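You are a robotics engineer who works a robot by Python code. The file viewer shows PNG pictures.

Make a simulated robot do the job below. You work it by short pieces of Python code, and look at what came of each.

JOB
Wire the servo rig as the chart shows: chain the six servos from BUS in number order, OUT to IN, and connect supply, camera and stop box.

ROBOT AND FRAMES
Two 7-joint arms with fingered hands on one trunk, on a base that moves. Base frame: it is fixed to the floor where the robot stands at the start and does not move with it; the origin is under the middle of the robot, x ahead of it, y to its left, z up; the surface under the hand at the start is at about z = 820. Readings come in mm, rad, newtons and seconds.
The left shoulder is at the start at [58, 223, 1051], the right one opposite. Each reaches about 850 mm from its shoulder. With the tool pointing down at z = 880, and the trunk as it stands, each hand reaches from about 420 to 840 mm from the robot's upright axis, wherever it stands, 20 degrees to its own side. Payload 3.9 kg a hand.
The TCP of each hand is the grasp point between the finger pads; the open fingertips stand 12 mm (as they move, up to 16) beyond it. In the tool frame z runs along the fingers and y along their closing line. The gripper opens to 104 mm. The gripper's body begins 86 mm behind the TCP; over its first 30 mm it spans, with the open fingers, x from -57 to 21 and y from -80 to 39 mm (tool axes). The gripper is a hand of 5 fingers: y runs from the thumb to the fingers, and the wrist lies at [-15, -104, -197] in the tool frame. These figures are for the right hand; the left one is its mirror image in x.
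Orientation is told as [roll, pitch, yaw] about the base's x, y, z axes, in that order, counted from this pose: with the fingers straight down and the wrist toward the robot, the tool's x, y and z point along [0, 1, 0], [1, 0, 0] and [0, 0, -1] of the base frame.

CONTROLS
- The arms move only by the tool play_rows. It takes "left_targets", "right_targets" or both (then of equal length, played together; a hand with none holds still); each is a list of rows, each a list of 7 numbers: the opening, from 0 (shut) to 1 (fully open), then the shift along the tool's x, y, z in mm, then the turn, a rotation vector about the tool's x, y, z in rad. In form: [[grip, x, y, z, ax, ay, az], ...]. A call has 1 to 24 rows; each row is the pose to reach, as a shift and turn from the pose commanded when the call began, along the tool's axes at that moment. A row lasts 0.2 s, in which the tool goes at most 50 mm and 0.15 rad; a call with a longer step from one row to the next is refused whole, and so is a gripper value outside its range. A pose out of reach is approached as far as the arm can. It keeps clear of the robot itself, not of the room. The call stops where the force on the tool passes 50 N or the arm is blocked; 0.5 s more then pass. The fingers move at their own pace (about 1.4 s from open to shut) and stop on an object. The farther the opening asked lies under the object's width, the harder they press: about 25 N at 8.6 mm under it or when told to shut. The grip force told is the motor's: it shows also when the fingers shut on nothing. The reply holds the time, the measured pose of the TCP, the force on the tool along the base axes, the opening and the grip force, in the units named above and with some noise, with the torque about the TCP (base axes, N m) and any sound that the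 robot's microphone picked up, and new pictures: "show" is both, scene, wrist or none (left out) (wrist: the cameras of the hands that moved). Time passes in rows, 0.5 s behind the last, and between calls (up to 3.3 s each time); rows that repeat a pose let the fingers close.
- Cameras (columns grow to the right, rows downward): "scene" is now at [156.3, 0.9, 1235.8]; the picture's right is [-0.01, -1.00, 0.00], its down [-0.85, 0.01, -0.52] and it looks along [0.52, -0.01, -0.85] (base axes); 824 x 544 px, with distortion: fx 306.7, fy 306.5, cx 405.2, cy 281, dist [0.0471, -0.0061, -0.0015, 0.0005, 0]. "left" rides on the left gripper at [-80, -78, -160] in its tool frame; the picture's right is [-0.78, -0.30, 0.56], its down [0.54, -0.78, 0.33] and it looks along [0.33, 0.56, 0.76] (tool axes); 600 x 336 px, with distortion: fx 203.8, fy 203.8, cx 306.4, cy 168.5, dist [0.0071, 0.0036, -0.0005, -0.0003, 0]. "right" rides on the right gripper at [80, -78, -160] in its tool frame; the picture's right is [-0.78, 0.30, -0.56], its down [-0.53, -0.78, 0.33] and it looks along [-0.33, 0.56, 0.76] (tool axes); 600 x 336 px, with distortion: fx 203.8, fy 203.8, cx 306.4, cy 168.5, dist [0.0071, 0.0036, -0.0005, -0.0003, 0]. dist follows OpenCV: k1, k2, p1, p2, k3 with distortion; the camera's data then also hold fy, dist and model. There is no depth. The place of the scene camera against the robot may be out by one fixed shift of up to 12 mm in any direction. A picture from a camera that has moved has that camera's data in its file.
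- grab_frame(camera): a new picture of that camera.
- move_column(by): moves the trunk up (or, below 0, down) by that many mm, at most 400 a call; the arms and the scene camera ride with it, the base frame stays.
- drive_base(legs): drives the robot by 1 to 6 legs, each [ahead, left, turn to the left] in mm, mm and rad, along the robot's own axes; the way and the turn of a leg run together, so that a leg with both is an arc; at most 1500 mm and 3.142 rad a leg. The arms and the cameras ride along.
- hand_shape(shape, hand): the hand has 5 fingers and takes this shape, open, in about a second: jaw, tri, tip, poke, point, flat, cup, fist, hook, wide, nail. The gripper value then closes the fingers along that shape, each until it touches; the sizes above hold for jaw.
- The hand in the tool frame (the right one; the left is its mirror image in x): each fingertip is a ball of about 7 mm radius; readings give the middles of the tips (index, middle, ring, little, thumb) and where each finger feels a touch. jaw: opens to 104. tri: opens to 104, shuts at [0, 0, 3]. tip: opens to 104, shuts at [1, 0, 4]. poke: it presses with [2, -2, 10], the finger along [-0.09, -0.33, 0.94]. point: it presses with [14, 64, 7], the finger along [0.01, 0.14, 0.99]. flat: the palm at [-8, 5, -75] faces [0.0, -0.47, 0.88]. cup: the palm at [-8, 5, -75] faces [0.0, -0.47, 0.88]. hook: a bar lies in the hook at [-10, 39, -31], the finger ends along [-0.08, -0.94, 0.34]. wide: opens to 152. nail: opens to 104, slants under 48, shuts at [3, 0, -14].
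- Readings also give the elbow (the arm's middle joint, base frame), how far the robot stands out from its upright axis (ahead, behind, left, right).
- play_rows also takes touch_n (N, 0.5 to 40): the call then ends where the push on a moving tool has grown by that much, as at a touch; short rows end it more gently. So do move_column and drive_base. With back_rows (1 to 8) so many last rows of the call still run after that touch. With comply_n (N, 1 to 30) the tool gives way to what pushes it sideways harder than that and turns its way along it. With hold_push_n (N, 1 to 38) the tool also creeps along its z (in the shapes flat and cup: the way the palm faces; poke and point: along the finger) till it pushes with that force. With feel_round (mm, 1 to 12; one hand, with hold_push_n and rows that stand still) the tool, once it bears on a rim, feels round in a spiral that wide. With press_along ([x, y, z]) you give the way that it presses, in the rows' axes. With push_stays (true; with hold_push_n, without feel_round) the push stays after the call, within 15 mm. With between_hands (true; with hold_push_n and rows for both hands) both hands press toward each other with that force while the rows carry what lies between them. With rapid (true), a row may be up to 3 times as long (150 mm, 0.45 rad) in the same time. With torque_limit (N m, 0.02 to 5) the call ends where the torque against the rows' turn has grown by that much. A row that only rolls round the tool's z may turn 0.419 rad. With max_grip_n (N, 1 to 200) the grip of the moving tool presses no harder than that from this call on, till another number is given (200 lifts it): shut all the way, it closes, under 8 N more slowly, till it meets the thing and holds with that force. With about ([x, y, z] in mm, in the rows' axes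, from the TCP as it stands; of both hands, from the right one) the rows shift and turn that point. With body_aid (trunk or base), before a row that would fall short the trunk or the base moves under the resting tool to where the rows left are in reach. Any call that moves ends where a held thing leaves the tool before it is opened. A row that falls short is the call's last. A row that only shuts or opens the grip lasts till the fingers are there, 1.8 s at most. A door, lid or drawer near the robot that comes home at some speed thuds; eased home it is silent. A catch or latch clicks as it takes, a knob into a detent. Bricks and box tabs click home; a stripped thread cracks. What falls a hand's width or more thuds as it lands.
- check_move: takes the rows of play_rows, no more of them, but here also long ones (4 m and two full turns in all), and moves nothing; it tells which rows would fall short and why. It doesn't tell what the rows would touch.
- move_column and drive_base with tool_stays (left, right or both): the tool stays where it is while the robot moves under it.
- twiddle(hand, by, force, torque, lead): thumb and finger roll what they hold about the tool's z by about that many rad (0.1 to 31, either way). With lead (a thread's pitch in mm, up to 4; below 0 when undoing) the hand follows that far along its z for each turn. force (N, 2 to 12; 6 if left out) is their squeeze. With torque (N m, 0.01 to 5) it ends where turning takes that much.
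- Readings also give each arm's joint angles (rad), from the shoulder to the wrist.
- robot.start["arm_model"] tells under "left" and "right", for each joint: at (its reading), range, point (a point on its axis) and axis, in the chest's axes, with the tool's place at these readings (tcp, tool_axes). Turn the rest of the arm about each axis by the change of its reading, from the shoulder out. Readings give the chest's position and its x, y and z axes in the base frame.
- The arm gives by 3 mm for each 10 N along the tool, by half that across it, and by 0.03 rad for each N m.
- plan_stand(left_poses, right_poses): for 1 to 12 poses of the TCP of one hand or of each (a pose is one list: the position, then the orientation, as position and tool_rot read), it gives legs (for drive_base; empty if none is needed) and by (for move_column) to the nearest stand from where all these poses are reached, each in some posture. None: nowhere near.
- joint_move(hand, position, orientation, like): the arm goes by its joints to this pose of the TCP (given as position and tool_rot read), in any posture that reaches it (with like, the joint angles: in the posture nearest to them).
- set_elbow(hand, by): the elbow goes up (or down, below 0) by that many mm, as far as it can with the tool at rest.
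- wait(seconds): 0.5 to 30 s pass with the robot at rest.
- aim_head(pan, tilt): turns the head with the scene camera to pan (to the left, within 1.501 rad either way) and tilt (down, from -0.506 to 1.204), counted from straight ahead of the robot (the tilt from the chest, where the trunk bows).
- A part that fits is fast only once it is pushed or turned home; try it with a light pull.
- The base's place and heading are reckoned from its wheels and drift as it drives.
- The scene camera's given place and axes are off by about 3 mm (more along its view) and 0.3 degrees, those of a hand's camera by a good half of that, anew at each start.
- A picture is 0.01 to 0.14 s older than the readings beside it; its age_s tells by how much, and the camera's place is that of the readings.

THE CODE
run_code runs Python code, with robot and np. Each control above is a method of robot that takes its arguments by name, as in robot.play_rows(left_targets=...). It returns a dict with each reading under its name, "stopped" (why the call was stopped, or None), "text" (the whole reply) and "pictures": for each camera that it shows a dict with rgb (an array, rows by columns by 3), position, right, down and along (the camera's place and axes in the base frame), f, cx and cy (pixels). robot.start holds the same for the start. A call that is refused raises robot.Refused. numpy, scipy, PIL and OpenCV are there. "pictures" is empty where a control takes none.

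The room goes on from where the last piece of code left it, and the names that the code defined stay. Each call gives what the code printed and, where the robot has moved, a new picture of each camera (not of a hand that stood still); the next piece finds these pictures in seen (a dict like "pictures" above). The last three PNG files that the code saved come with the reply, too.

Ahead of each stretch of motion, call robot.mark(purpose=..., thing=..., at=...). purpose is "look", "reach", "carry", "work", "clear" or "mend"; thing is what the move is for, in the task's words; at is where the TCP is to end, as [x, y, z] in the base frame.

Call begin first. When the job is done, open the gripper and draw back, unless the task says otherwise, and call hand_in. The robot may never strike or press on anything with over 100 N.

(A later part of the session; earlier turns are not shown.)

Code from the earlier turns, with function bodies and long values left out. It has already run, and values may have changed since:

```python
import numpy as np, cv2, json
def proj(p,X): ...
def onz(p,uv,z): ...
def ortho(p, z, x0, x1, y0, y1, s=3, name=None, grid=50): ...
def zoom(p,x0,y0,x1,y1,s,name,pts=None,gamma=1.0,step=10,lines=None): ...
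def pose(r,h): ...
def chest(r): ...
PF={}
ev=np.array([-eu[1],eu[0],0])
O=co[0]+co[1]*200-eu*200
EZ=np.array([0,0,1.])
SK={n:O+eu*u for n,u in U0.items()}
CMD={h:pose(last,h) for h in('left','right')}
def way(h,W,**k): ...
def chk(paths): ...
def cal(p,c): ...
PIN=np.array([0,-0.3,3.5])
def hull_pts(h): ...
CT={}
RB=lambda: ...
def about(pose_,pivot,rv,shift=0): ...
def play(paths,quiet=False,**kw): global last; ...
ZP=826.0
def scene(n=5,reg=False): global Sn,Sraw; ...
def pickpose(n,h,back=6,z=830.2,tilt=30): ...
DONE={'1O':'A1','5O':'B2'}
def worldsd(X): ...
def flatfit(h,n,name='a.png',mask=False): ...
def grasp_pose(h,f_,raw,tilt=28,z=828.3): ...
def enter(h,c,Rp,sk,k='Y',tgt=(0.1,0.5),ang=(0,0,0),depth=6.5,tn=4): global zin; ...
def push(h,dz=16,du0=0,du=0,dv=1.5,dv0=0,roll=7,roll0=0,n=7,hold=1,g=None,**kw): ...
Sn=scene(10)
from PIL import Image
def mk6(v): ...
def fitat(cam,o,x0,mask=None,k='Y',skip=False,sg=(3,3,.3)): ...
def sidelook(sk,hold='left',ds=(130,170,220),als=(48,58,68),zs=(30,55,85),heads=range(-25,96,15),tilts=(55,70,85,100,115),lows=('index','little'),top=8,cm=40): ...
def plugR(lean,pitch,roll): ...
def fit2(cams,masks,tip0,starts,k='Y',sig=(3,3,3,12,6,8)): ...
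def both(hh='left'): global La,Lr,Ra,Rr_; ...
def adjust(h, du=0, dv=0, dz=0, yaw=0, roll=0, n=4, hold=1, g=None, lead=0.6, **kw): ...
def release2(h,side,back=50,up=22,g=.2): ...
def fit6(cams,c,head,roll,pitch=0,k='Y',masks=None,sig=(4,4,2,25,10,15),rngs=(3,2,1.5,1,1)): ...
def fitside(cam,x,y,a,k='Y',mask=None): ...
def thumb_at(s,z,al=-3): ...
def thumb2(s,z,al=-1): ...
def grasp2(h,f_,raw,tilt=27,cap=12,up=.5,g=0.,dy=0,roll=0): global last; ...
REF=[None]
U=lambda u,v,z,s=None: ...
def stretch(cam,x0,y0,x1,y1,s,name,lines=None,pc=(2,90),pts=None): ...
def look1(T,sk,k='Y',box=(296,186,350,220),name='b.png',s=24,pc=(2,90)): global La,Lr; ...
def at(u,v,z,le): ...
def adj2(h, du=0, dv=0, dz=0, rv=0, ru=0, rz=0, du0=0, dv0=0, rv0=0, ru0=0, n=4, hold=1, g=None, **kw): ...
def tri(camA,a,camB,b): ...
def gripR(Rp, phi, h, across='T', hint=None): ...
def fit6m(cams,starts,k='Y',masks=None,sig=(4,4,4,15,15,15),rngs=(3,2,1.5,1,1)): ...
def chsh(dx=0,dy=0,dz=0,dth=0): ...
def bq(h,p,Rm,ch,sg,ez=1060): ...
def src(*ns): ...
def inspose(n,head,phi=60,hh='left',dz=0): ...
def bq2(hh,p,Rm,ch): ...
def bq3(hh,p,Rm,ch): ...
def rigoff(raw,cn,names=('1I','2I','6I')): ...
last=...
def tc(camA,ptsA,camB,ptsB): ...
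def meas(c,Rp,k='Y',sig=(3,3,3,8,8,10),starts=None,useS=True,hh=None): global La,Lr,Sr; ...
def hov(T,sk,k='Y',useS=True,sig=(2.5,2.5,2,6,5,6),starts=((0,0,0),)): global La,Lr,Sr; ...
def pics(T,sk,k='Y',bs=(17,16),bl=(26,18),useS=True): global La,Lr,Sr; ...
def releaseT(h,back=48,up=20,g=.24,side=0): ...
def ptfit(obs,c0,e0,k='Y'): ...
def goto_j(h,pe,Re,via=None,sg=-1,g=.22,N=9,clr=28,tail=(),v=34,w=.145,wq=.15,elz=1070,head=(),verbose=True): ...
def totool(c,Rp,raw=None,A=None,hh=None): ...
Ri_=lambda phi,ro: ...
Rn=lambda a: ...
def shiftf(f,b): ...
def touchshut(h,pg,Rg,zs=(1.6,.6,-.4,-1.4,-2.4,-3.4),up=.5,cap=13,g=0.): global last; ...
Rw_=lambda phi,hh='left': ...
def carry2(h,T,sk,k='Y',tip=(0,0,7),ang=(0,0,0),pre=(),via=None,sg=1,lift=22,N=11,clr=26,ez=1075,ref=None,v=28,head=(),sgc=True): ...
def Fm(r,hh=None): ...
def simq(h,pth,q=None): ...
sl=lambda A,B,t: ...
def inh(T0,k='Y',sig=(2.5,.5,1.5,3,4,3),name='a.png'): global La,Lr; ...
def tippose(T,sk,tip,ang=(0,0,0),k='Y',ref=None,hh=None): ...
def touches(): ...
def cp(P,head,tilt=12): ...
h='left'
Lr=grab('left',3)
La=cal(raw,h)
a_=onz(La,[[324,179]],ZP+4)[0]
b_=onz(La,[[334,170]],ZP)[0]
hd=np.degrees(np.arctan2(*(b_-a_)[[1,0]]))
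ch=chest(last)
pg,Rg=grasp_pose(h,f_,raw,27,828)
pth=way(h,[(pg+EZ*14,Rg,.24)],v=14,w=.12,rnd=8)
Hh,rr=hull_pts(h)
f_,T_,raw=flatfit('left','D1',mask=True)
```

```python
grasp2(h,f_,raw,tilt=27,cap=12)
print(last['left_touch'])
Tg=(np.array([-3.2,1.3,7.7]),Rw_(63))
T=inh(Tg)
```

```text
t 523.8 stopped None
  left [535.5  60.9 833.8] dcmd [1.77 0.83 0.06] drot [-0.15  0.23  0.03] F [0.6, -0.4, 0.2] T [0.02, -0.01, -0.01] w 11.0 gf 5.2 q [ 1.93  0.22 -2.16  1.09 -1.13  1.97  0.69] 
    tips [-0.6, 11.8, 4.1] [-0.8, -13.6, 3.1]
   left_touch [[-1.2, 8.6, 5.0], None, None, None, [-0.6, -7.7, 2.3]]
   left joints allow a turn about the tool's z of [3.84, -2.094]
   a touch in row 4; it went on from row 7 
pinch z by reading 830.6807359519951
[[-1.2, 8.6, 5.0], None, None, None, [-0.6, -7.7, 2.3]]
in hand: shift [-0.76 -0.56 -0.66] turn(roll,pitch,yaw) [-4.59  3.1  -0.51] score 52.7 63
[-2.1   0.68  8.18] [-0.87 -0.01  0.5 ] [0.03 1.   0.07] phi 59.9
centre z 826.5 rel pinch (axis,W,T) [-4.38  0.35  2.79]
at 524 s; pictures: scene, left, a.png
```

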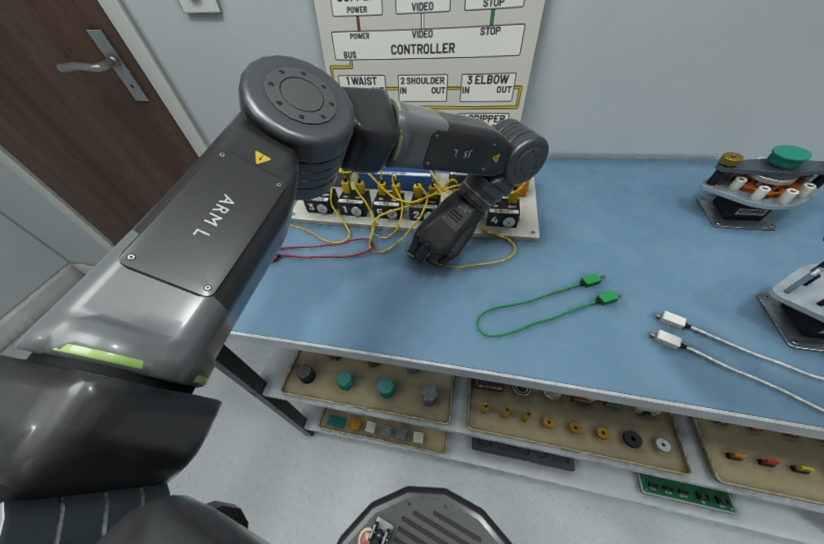

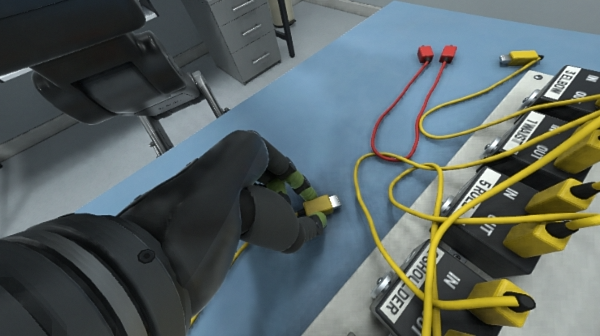

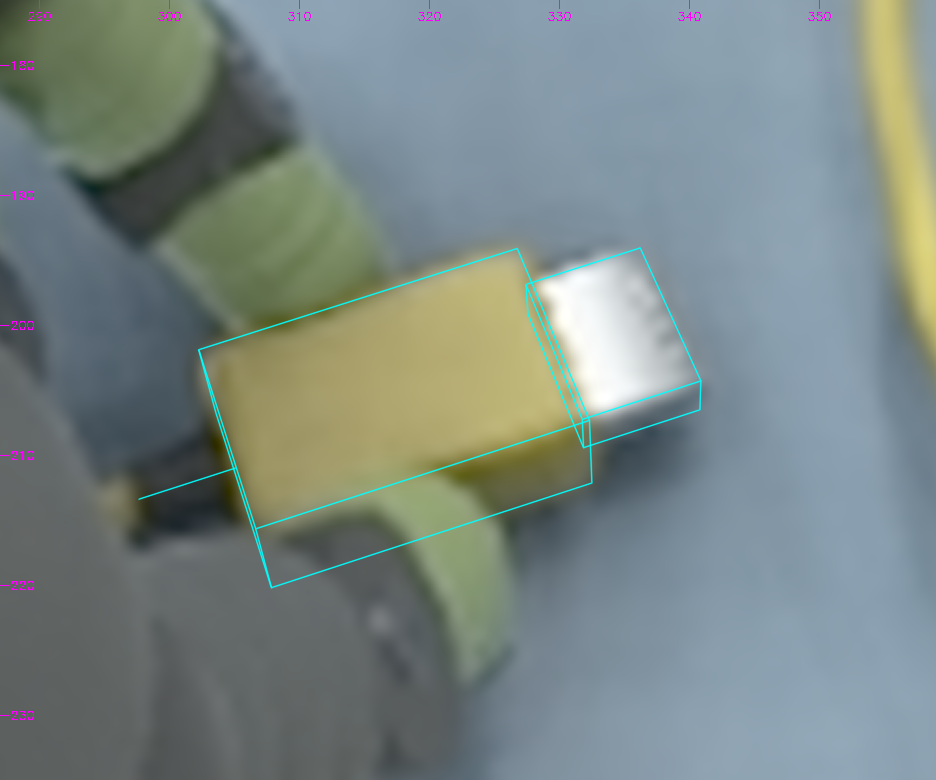

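```python
sk=SK['3I']; REF[0]=None
Tn=(np.array([-2.3,1.0,8.1]),Rw_(62))
pb_,Rb_=tippose(Tn,sk,(-28,-14,24),(-6,0,-3.5))
p0=CMD[h][0]
pth=carry2(h,Tn,sk,tip=(-26,-14,24),ang=(-6,0,-3.5),via=[np.array([525,110,915.]),np.array([515,220,930.]),np.array([525,310,925.])],sg=1,lift=25)
o_=simq(h,pth)
```

```text
cost 7.3
[ 2.    0.22 -2.19  1.12 -1.08  1.98  0.68] [534.  60. 858.] 80 1127 nose head   78 elev   -1 | z head   77 tilt   27 | y head  168 elev   0
[ 2.08  0.63 -2.08  1.2  -0.86  1.78  0.06] [542.  88. 887.] 105 1140 nose head   60 elev  -44 | z head  -70 tilt   22 | y head  164 elev -13
[ 2.09  0.99 -1.99  1.27 -0.7   1.69 -0.16] [528. 146. 919.] 106 1116 nose head   37 elev  -59 | z head  -66 tilt   48 | y head  179 elev -25
[ 2.05  1.27 -1.92  1.32 -0.59  1.55 -0.13] [519. 216. 928.] 106 1084 nose head   32 elev  -62 | z head  -48 tilt   62 | y head -154 elev -26
[ 1.97  1.47 -1.86  1.37 -0.51  1.32  0.05] [524. 278. 926.] 106 1063 nose head   41 elev  -69 | z head  -28 tilt   67 | y head -127 elev -20
[ 1.88  1.57 -1.8   1.43 -0.43  1.01  0.3 ] [542. 323. 923.] 106 1054 nose head   48 elev  -80 | z head   -8 tilt   66 | y head -102 elev  -8
[ 1.78  1.6  -1.75  1.51 -0.33  0.65  0.59] [566. 351. 918.] 106 1053 nose head  -76 elev  -83 | z head    7 tilt   62 | y head  -79 elev   5
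min clear [ 56.  79.  69.  17.  14.  22.  52.  53.  87.  47.  82. 106.]
tip [[221, -109, -26], [220, -103, -17], [219, -96, -17], [212, -94, -6], [195, -94, 11], [160, -94, 27], [115, -88, 34], [73, -79, 35], [37, -67, 34], [9, -54, 31], [-9, -39, 29], [-20, -23, 27], [-26, -14, 24]]
25 rows: every row is in reach
camdist min 79.0 err 0.001 q end [ 1.74  1.6  -1.71  1.51 -0.33  0.65  0.58] clear [ 56.  79.  69.  17.  14.  22.  52.  53.  87.  47.  82. 106.]
at 524 s; pictures: scene
```

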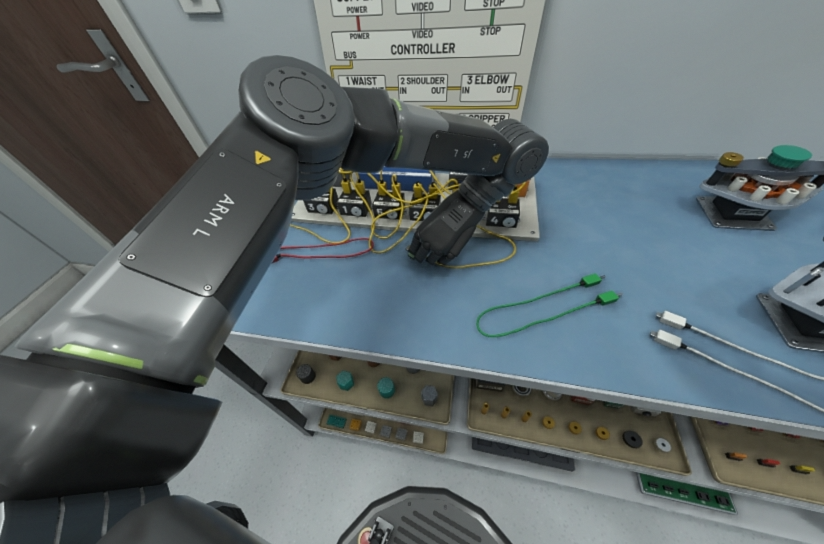

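```python
pth=carry2(h,Tn,sk,tip=(-26,-14,24),ang=(-6,0,-3.5),via=[np.array([520,110,922.]),np.array([515,220,934.]),np.array([525,310,927.])],sg=1,lift=40)
o_=simq(h,pth)
if o_[:,7].min()>72:
    robot.mark(purpose='carry',thing='yellow lead plug to servo 3 IN',at=[float(x) for x in tippose(Tn,sk,(0,1,-9))[0]])
    r=play({h:pth})
    print(last['left_touch'])
    T=inh(Tn)
    scene(3); Image.fromarray(cv2.resize(Lr['rgb'],None,fx=2,fy=2,interpolation=cv2.INTER_CUBIC)).save('l.png')
    ortho(Sn,866,480,800,-100,450,s=2.2,name='o.png')
```

```text
cost 7.2
[ 2.04  0.21 -2.22  1.12 -1.04  1.98  0.67] [535.  59. 873.] 81 1140 nose head   78 elev   -1 | z head   76 tilt   26 | y head  168 elev   0
[ 2.1   0.63 -2.11  1.2  -0.81  1.78  0.07] [538.  88. 889.] 105 1144 nose head   62 elev  -45 | z head  -72 tilt   22 | y head  165 elev -12
[ 2.11  0.99 -2.02  1.27 -0.65  1.69 -0.14] [525. 146. 924.] 106 1118 nose head   38 elev  -61 | z head  -66 tilt   49 | y head -178 elev -23
[ 2.07  1.28 -1.95  1.31 -0.55  1.55 -0.11] [518. 216. 932.] 106 1085 nose head   31 elev  -64 | z head  -48 tilt   63 | y head -152 elev -25
[ 2.    1.47 -1.89  1.36 -0.48  1.32  0.06] [524. 278. 928.] 106 1063 nose head   40 elev  -70 | z head  -27 tilt   67 | y head -125 elev -18
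[ 1.92  1.57 -1.84  1.43 -0.41  1.01  0.31] [542. 323. 924.] 106 1054 nose head   46 elev  -81 | z head   -8 tilt   66 | y head -101 elev  -7
[ 1.82  1.6  -1.79  1.51 -0.34  0.65  0.59] [566. 351. 918.] 106 1052 nose head  -76 elev  -83 | z head    7 tilt   62 | y head  -79 elev   5
min clear [ 56.  79.  69.  16.  14.  22.  51.  53.  87.  47.  81. 106.]
tip [[221, -109, -2], [219, -104, -8], [217, -100, -12], [211, -99, -3], [193, -99, 14], [160, -97, 31], [116, -90, 39], [74, -80, 39], [38, -68, 36], [10, -55, 33], [-8, -39, 30], [-20, -23, 27], [-26, -14, 24]]
26 rows: every row is in reach
camdist min 79.0 err 0.006 q end [ 1.76  1.6  -1.73  1.51 -0.33  0.65  0.59] clear [ 56.  79.  69.  16.  14.  22.  51.  53.  87.  47.  81. 106.]
t 531.1 stopped None
  left [565.7 350.6 917.8] dcmd [-0.11 -0.5  -0.77] drot [-0.16  0.11  0.01] F [-0.6, 0.9, -0.3] T [0.01, 0.0, 0.0] w 12.0 gf 5.9 q [ 1.72  1.59 -1.7   1.52 -0.34  0.64  0.59] 
    tips [-0.6, 11.8, 4.1] [-0.3, -14.2, 3.1]
   left_touch [[0.3, 6.9, 4.3], None, None, None, [-0.1, -9.1, 2.7]]
   left joints allow a turn about the tool's z of [3.142, -2.269]
[[0.3, 6.9, 4.3], None, None, None, [-0.1, -9.1, 2.7]]
in hand: shift [ 0.47 -0.05  0.14] turn(roll,pitch,yaw) [-4.19 -2.17 -3.3 ] score 41.9 53
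[-2.86  0.67  8.01] [-0.9  -0.06  0.43] [-0.02  1.    0.09] phi 64.3
centre z 911.1 rel pinch (axis,W,T) [-4.79  0.16  2.62]
at 531 s; pictures: scene, left, a.png, l.png, o.png
```

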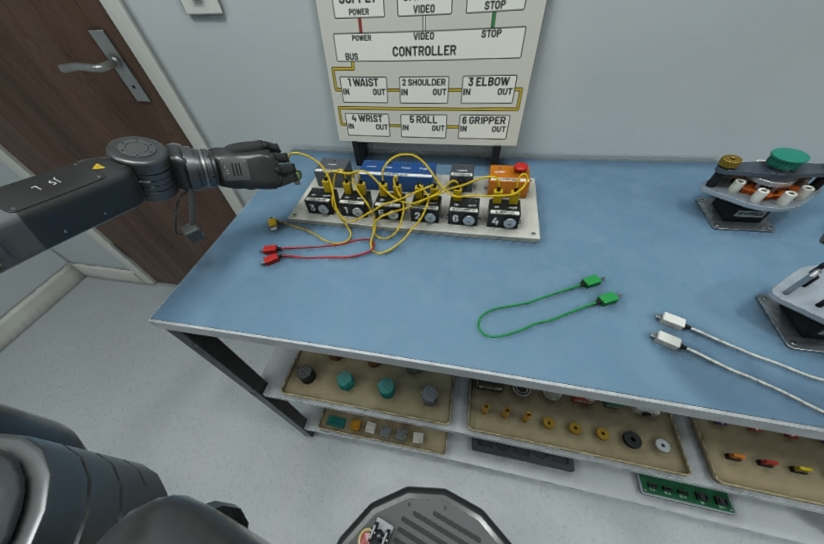

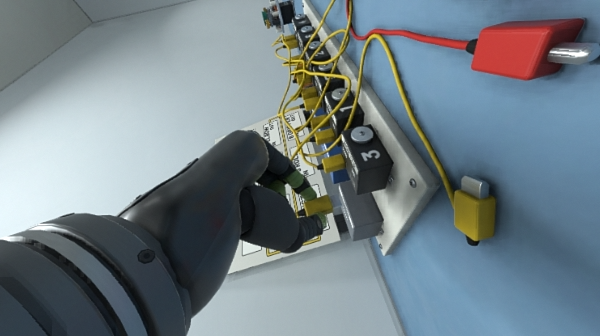

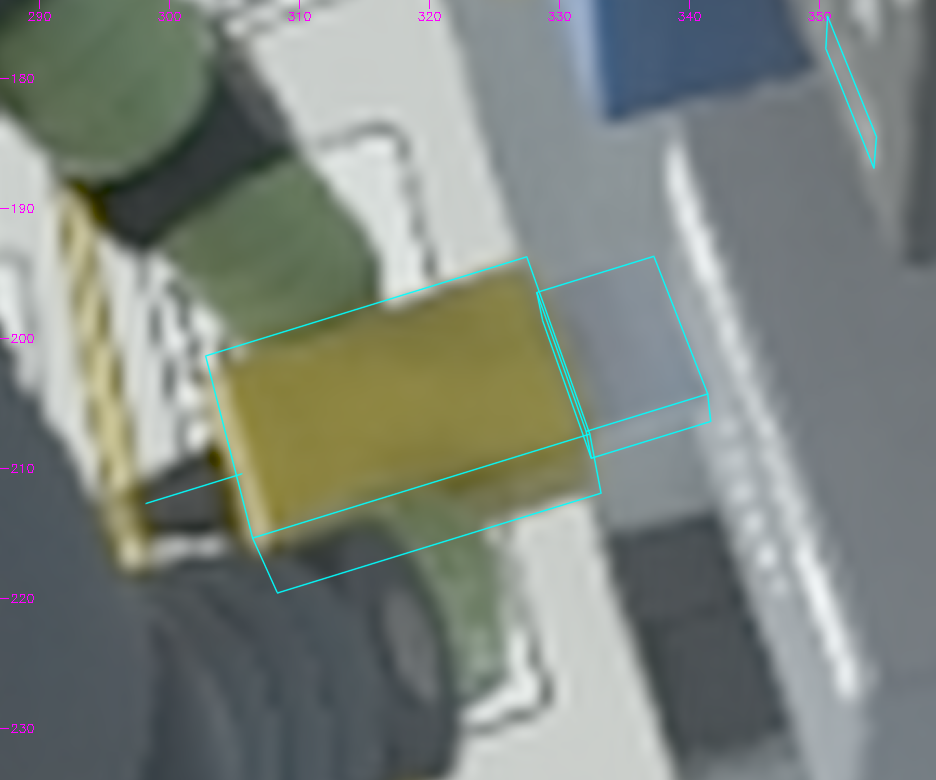

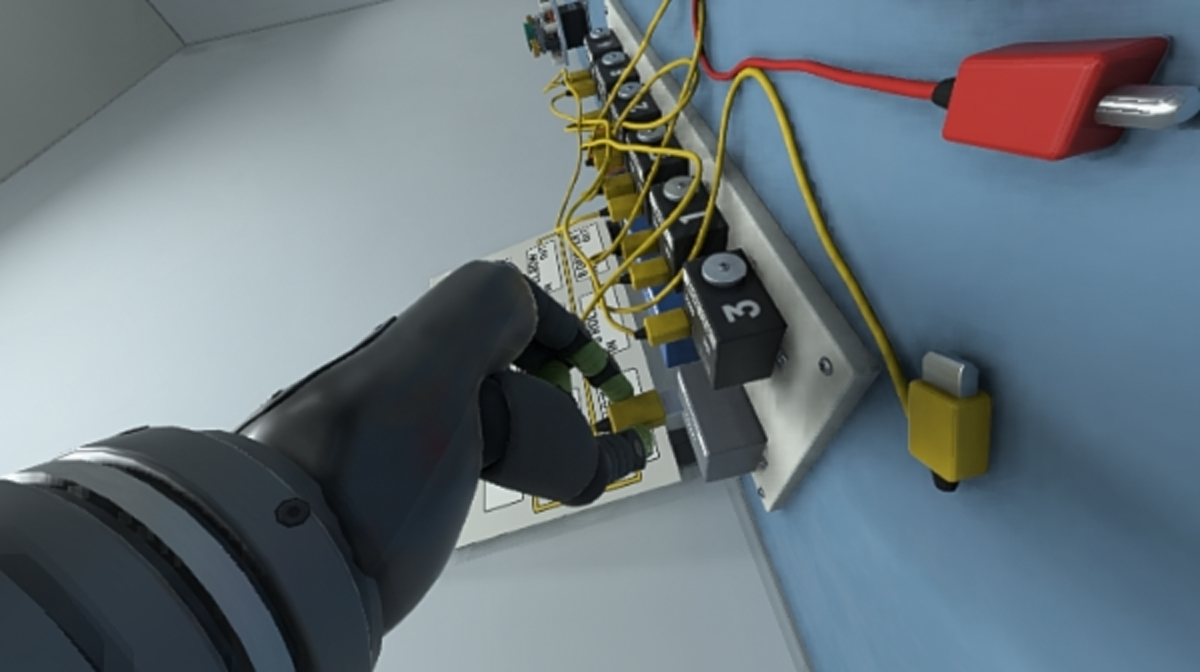

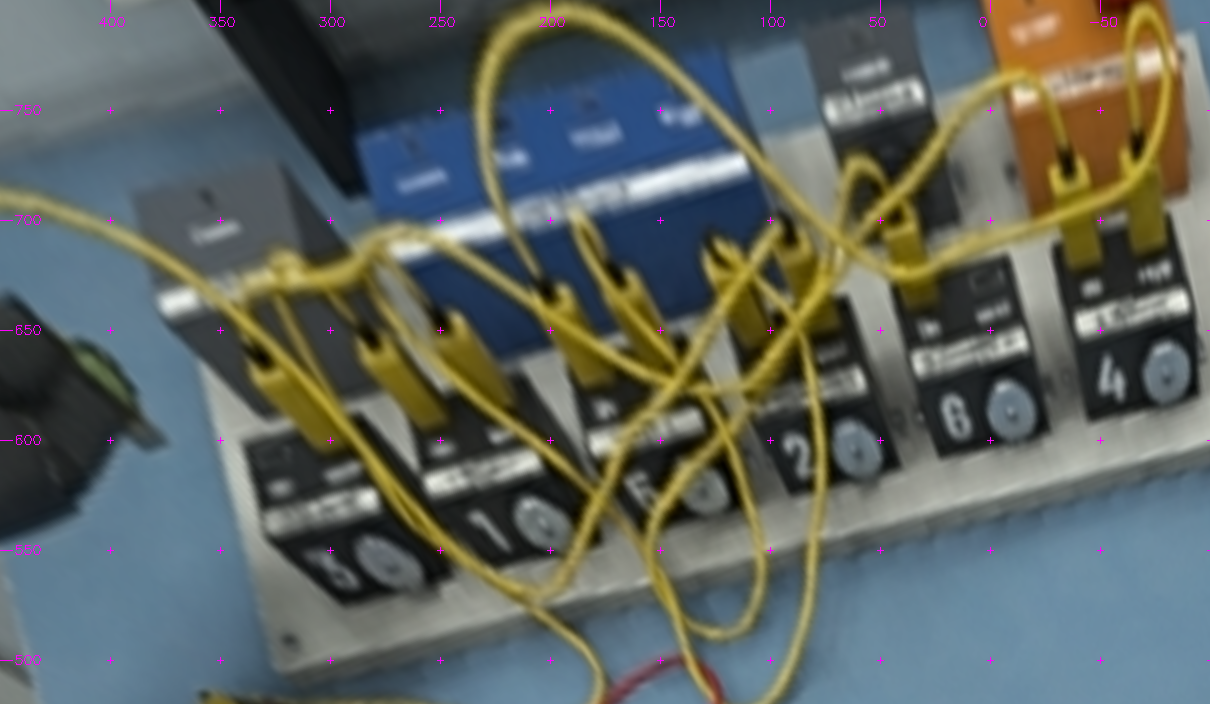

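```python
T=(np.array([-2.9,0.9,8.0]),Rw_(64))
an=(-6,0,-3.5)
Wp=[tippose(T,sk,t,an) for t in [(-20,-2,10),(-0.5,1.2,6)]]
pth=way(h,Wp,v=11,w=.1,rnd=6)
r=play({h:pth+[pth[-1]]},touch_n=4)
c,Rp=pics(T,sk); touches()
```

```text
t 533.2 stopped None
  left [586.3 330.5 900.3] dcmd [-0.57  0.52 -0.56] drot [-0.21  0.38  0.27] F [0.2, 0.6, -0.8] T [0.02, -0.03, 0.0] w 12.0 gf 5.1 q [ 1.68  1.54 -1.72  1.54 -0.21  0.53  0.46] 
    tips [-0.6, 11.8, 4.1] [-1.2, -13.7, 2.9]
   left_touch [[-1.0, 6.4, 4.0], None, None, None, [-1.4, -7.6, 3.1]]
   left joints allow a turn about the tool's z of [3.142, -2.269]
tip rel socket (u,v,z) [0.98 1.68 5.27] axis [ 0.11 -0.01 -0.99] width dir [ 0.99 -0.06  0.11]
angles [-6.21 -0.36 -3.26]
touch pts [array([ 2.8, -2.3, 31.2]), array([-11.2,  -2.5,  29.8])] mid [-4.2 -2.4 30.5]
at 533 s; pictures: scene, left, a.png, b.png
```

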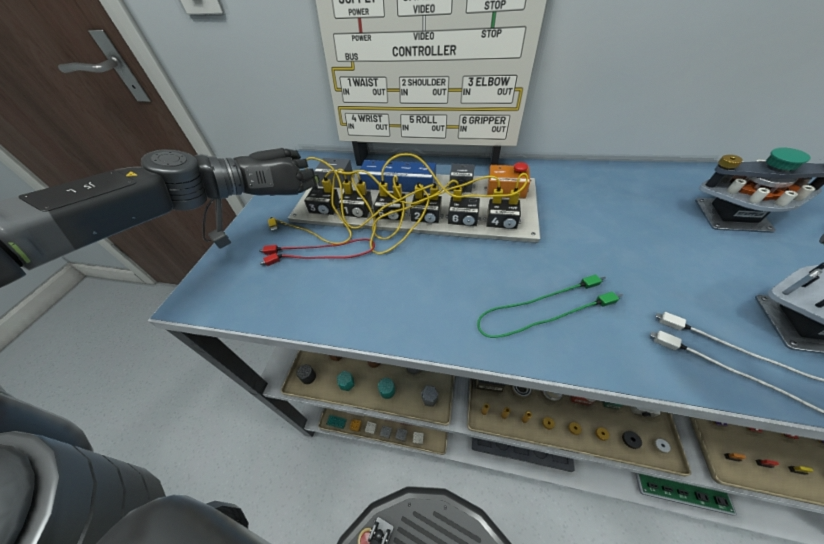

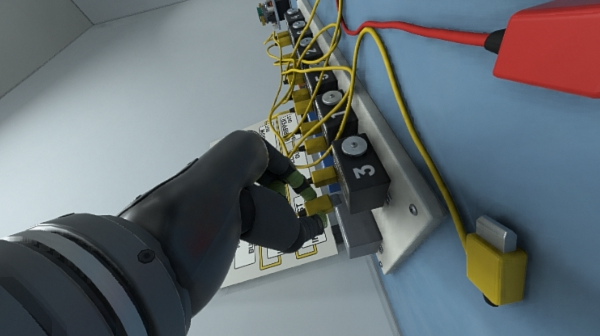

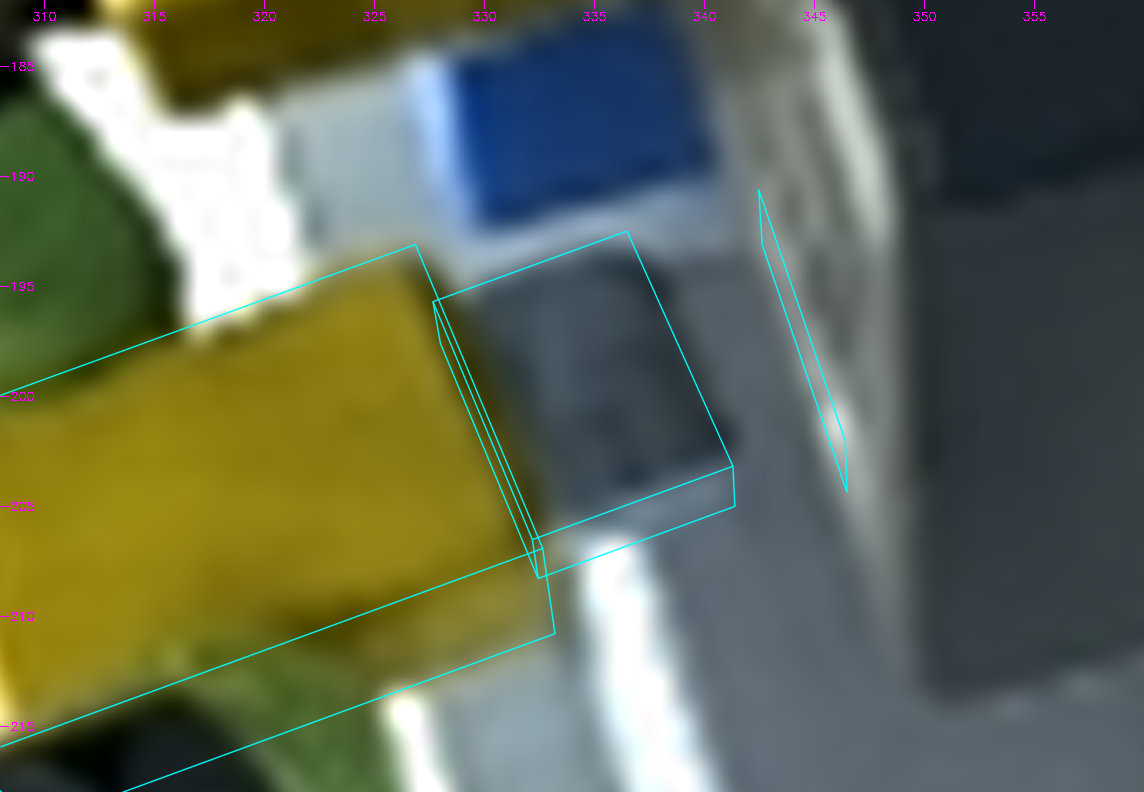

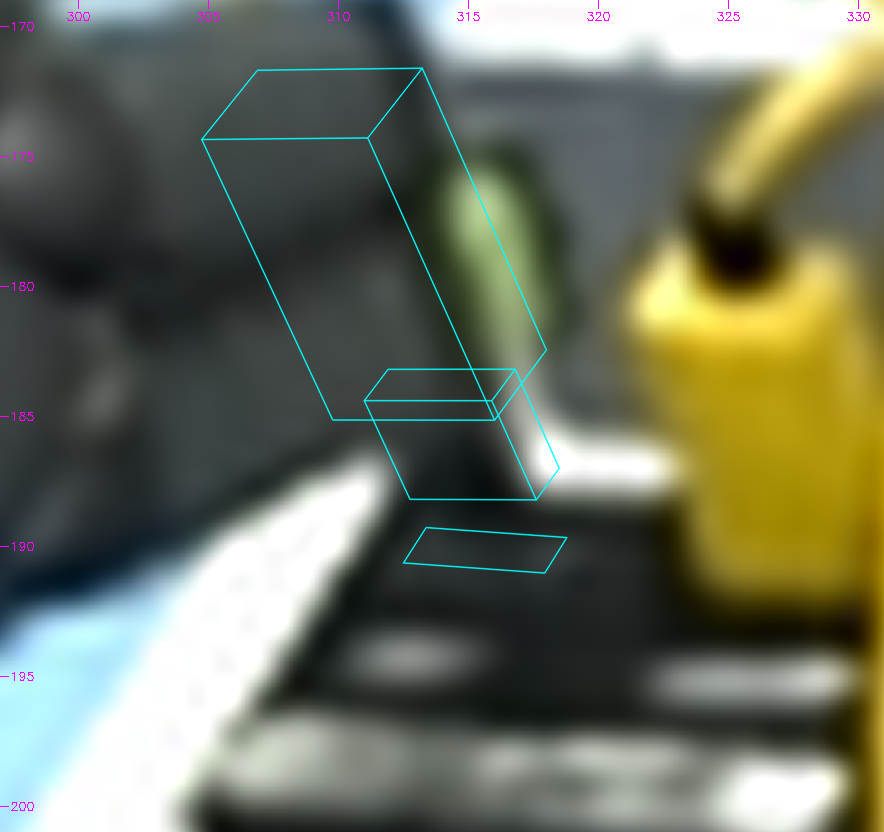

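```python
pm,Rm=pose(last,h); print('cam now',pm+Rm@CT[h][0])
pv=pm+Rm@PIN
for ro in (0,3,5):
    p_,R_=about((pm,Rm),pv,-ev*np.radians(ro),-EZ*16); print(ro,p_+R_@CT[h][0])
Image.fromarray(cv2.resize(Sraw['rgb'][130:290,160:360],None,fx=6,fy=6,interpolation=cv2.INTER_CUBIC)).save('s.png')
print(proj(Sn,[pm+Rm@CT[h][0]]),PF['R1'],PF['R2'],PF['C1'])
```

```text
cam now [395.67 371.46 890.71]
0 [395.67 371.46 874.71]
3 [395.8  370.94 870.24]
5 [395.92 370.47 867.27]
[[225.73 234.01]] [437.2  341.39 826.   122.32] [421.11 325.89 826.   116.13] [ 500.88  392.36  826.   -161.95]
at 533 s; pictures: s.png
```

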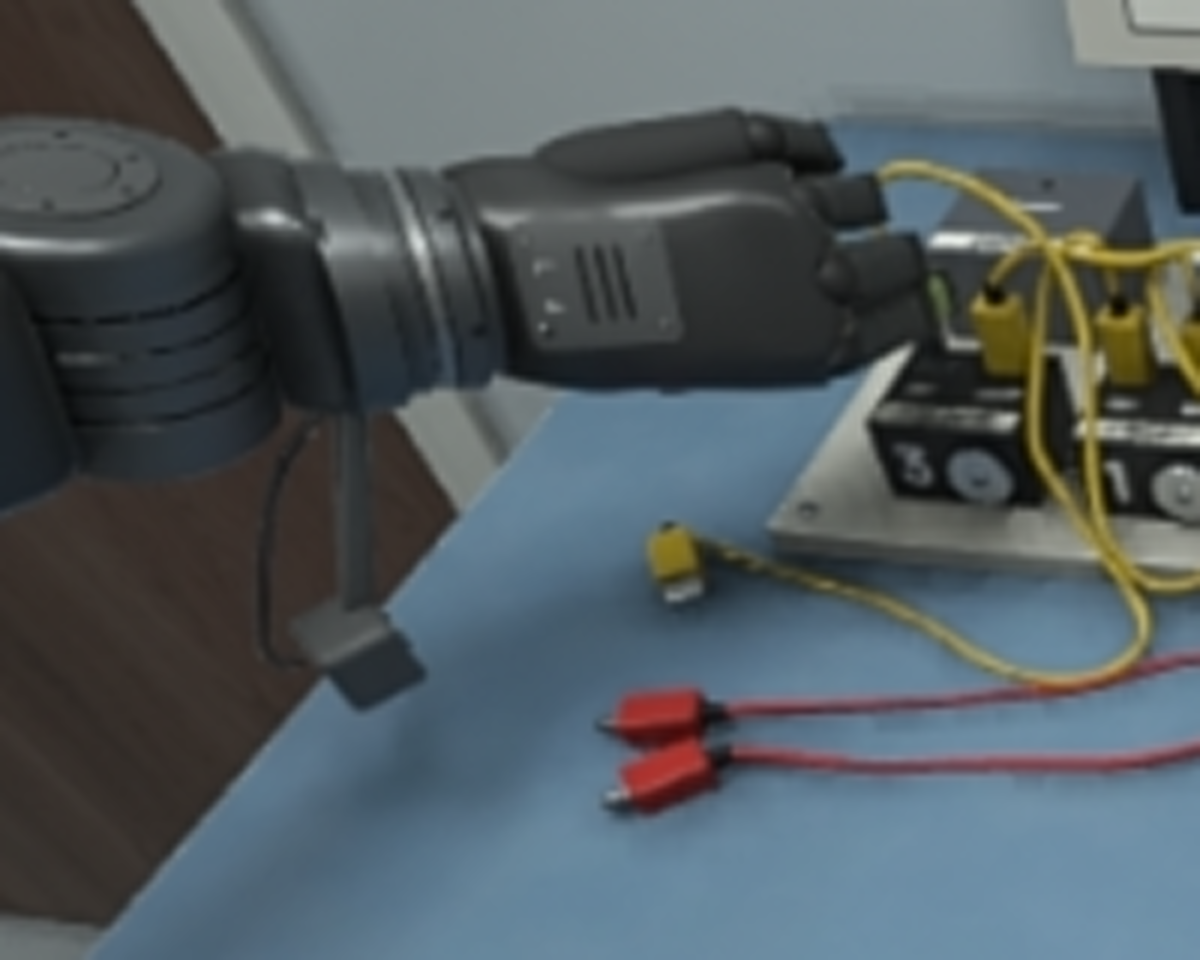

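```python
Lred0=Lr
robot.mark(purpose='work',thing='push the yellow plug into servo 3 IN',at=[float(x) for x in tippose(T,sk,(0,1,-9))[0]])
enter(h,c,Rp,sk,tgt=(0.4,1.2),tn=3.5)
print(Fm(last)); touches()
c,Rp=pics(T,sk,useS=False)
```

```text
t 535.3 stopped stopped in row 7 (left hand): the force on the tool changed by as much as was asked; the commanded pose now lies on the row's line, as far along as the tool got
  left [585.4 330.7 890.4] dcmd [0. 0. 0.] drot [0. 0. 0.] F [-0.2, -0.4, 0.6] T [0.02, -0.01, 0.02] w 13.5 gf 9.9 q [ 1.66  1.53 -1.73  1.53 -0.17  0.53  0.41] 
    tips [-0.6, 11.8, 4.1] [-0.8, -13.8, 2.5]
   left_touch [[-1.3, 7.9, 3.8], None, None, None, [-0.7, -8.6, 3.6]]
   left joints allow a turn about the tool's z of [3.142, -2.443]
   stopped in row 7 (left hand) the force on the tool changed by as much as was asked; the commanded pose now lies on the row's line, as far along as the tool got
moved [-0.41 -0.83 -9.9 ] -> tip z about -4.6
F uvz [ 0.3 -0.3  0.6] heard None
[ 0.34 -0.29  0.6 ]
touch pts [array([ 3.9, -3.5, 21.3]), array([-12.6,  -2.5,  20.1])] mid [-4.35 -3.   20.7 ]
tip rel socket (u,v,z) [ 0.26  1.34 -3.06] axis [ 0.11 -0.01 -0.99] width dir [ 0.99 -0.06  0.11]
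angles [-6.24 -0.41 -3.33]
at 535 s; pictures: scene, left, a.png
```

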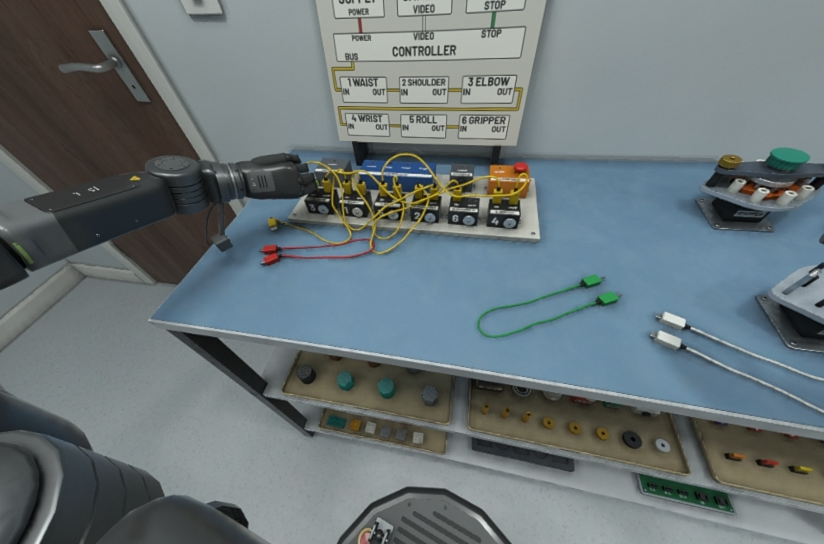

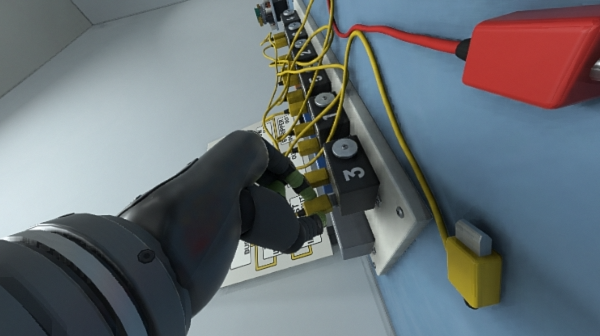

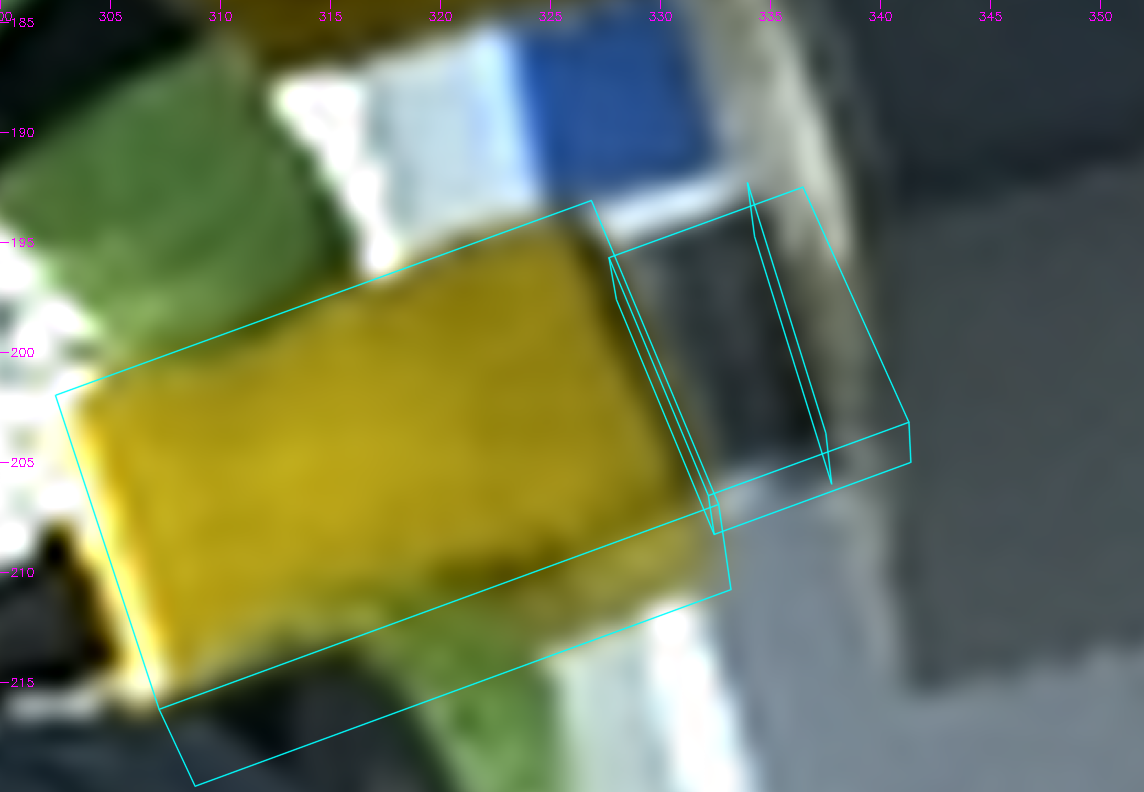

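```python
Lred1=Lr
r=push(h,dz=14.5,du=-1.2,dv=2.4,roll=4)
Fm(r); print([l for l in r['text'].split('\n') if 'heard' in l]); touches()
c,Rp=pics(T,sk,useS=False)
```

```text
t 537.2 stopped None
  left [587.3 331.5 879.2] dcmd [-0.49 -0.52  2.34] drot [ 0.05 -0.39  0.05] F [-1.3, -1.2, 5.2] T [0.0, -0.02, 0.0] w 11.2 gf 12.2 q [ 1.59  1.51 -1.73  1.49  0.05  0.56  0.23] 
    tips [-0.6, 11.8, 4.1] [0.5, -11.3, 1.6]
   left_touch [[-0.6, 10.9, 3.9], None, None, None, [0.0, -6.5, 2.3]]
   left joints allow a turn about the tool's z of [3.142, -2.443]
   heard snap
F uvz [ 0.9 -1.6  5.2] heard snap
['heard: snap']
touch pts [array([ 6.5, -1.3, 11.8]), array([-10.8,  -1.4,  10. ])] mid [-2.15 -1.35 10.9 ]
tip rel socket (u,v,z) [  1.19   2.51 -14.31] axis [ 0.18 -0.   -0.98] width dir [ 0.98 -0.06  0.18]
angles [-10.12  -0.13  -3.36]
at 537 s; pictures: scene, left, a.png
```

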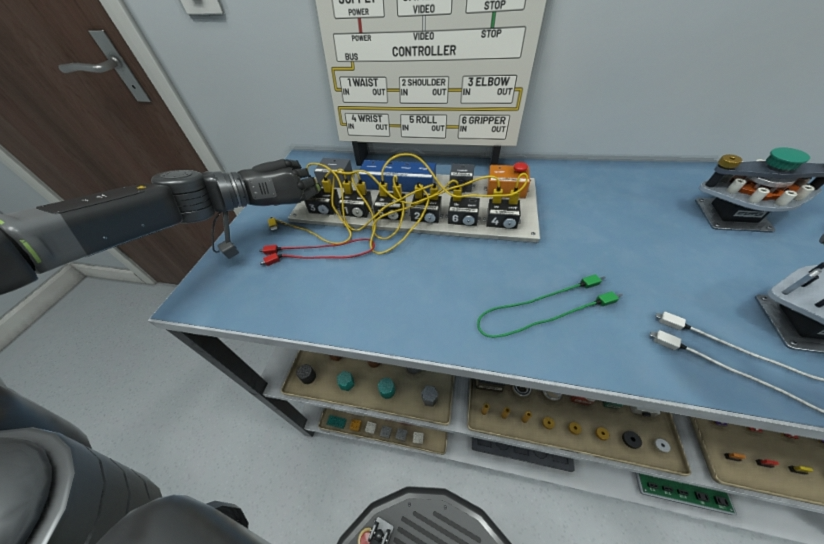

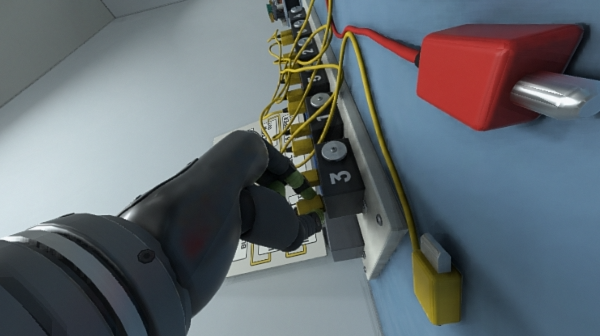

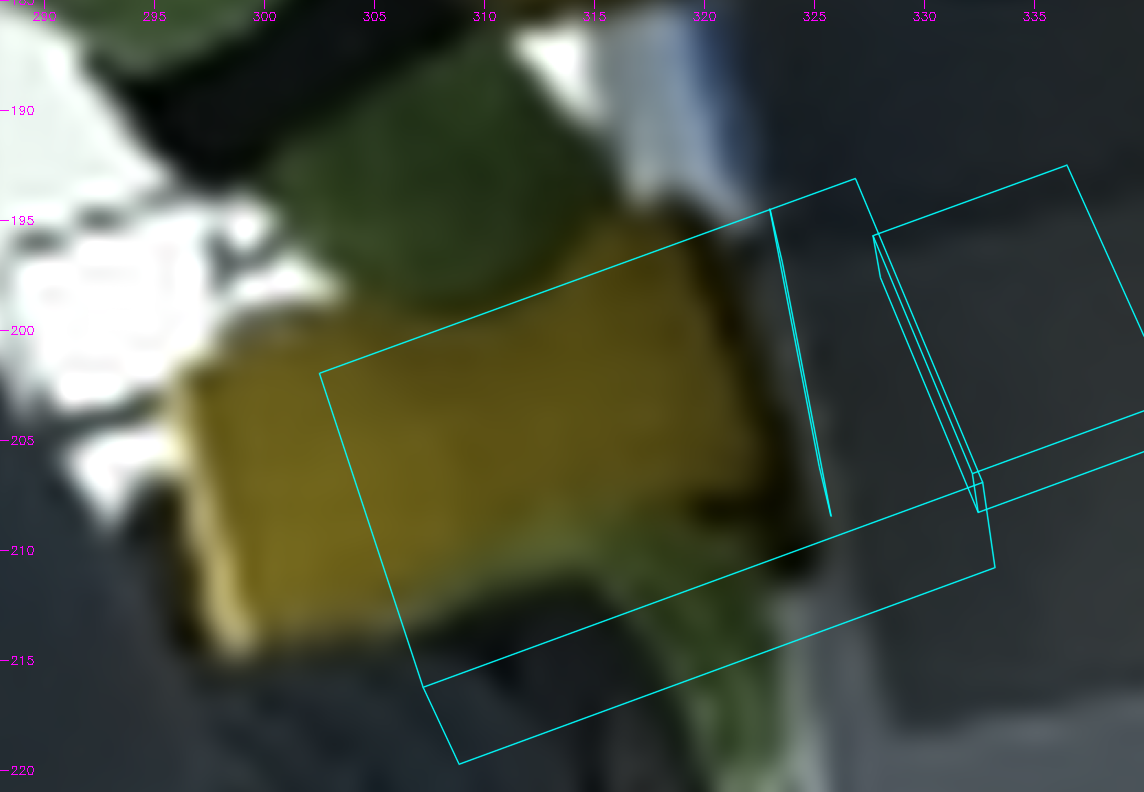

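```python
DONE.append('3I') if isinstance(DONE,list) else None
print(DONE)
Lred2=Lr
zoom(Lred2,400,10,600,150,6,'a.png',gamma=.8,step=20)
zoom(Lred1,440,0,600,130,7,'b.png',gamma=.8,step=20)
zoom(Lred2,395,220,480,335,7,'c.png',gamma=.7,step=20)
```

```text
{'1O': 'A1', '5O': 'B2', '4O': 'F1', '2I': 'A2', '6I': 'B1', '4I': 'E2', '5I': 'F2', '2O': 'D2', '1I': 'C2', '3O': 'E1'}
at 537 s; pictures: a.png, b.png, c.png
```

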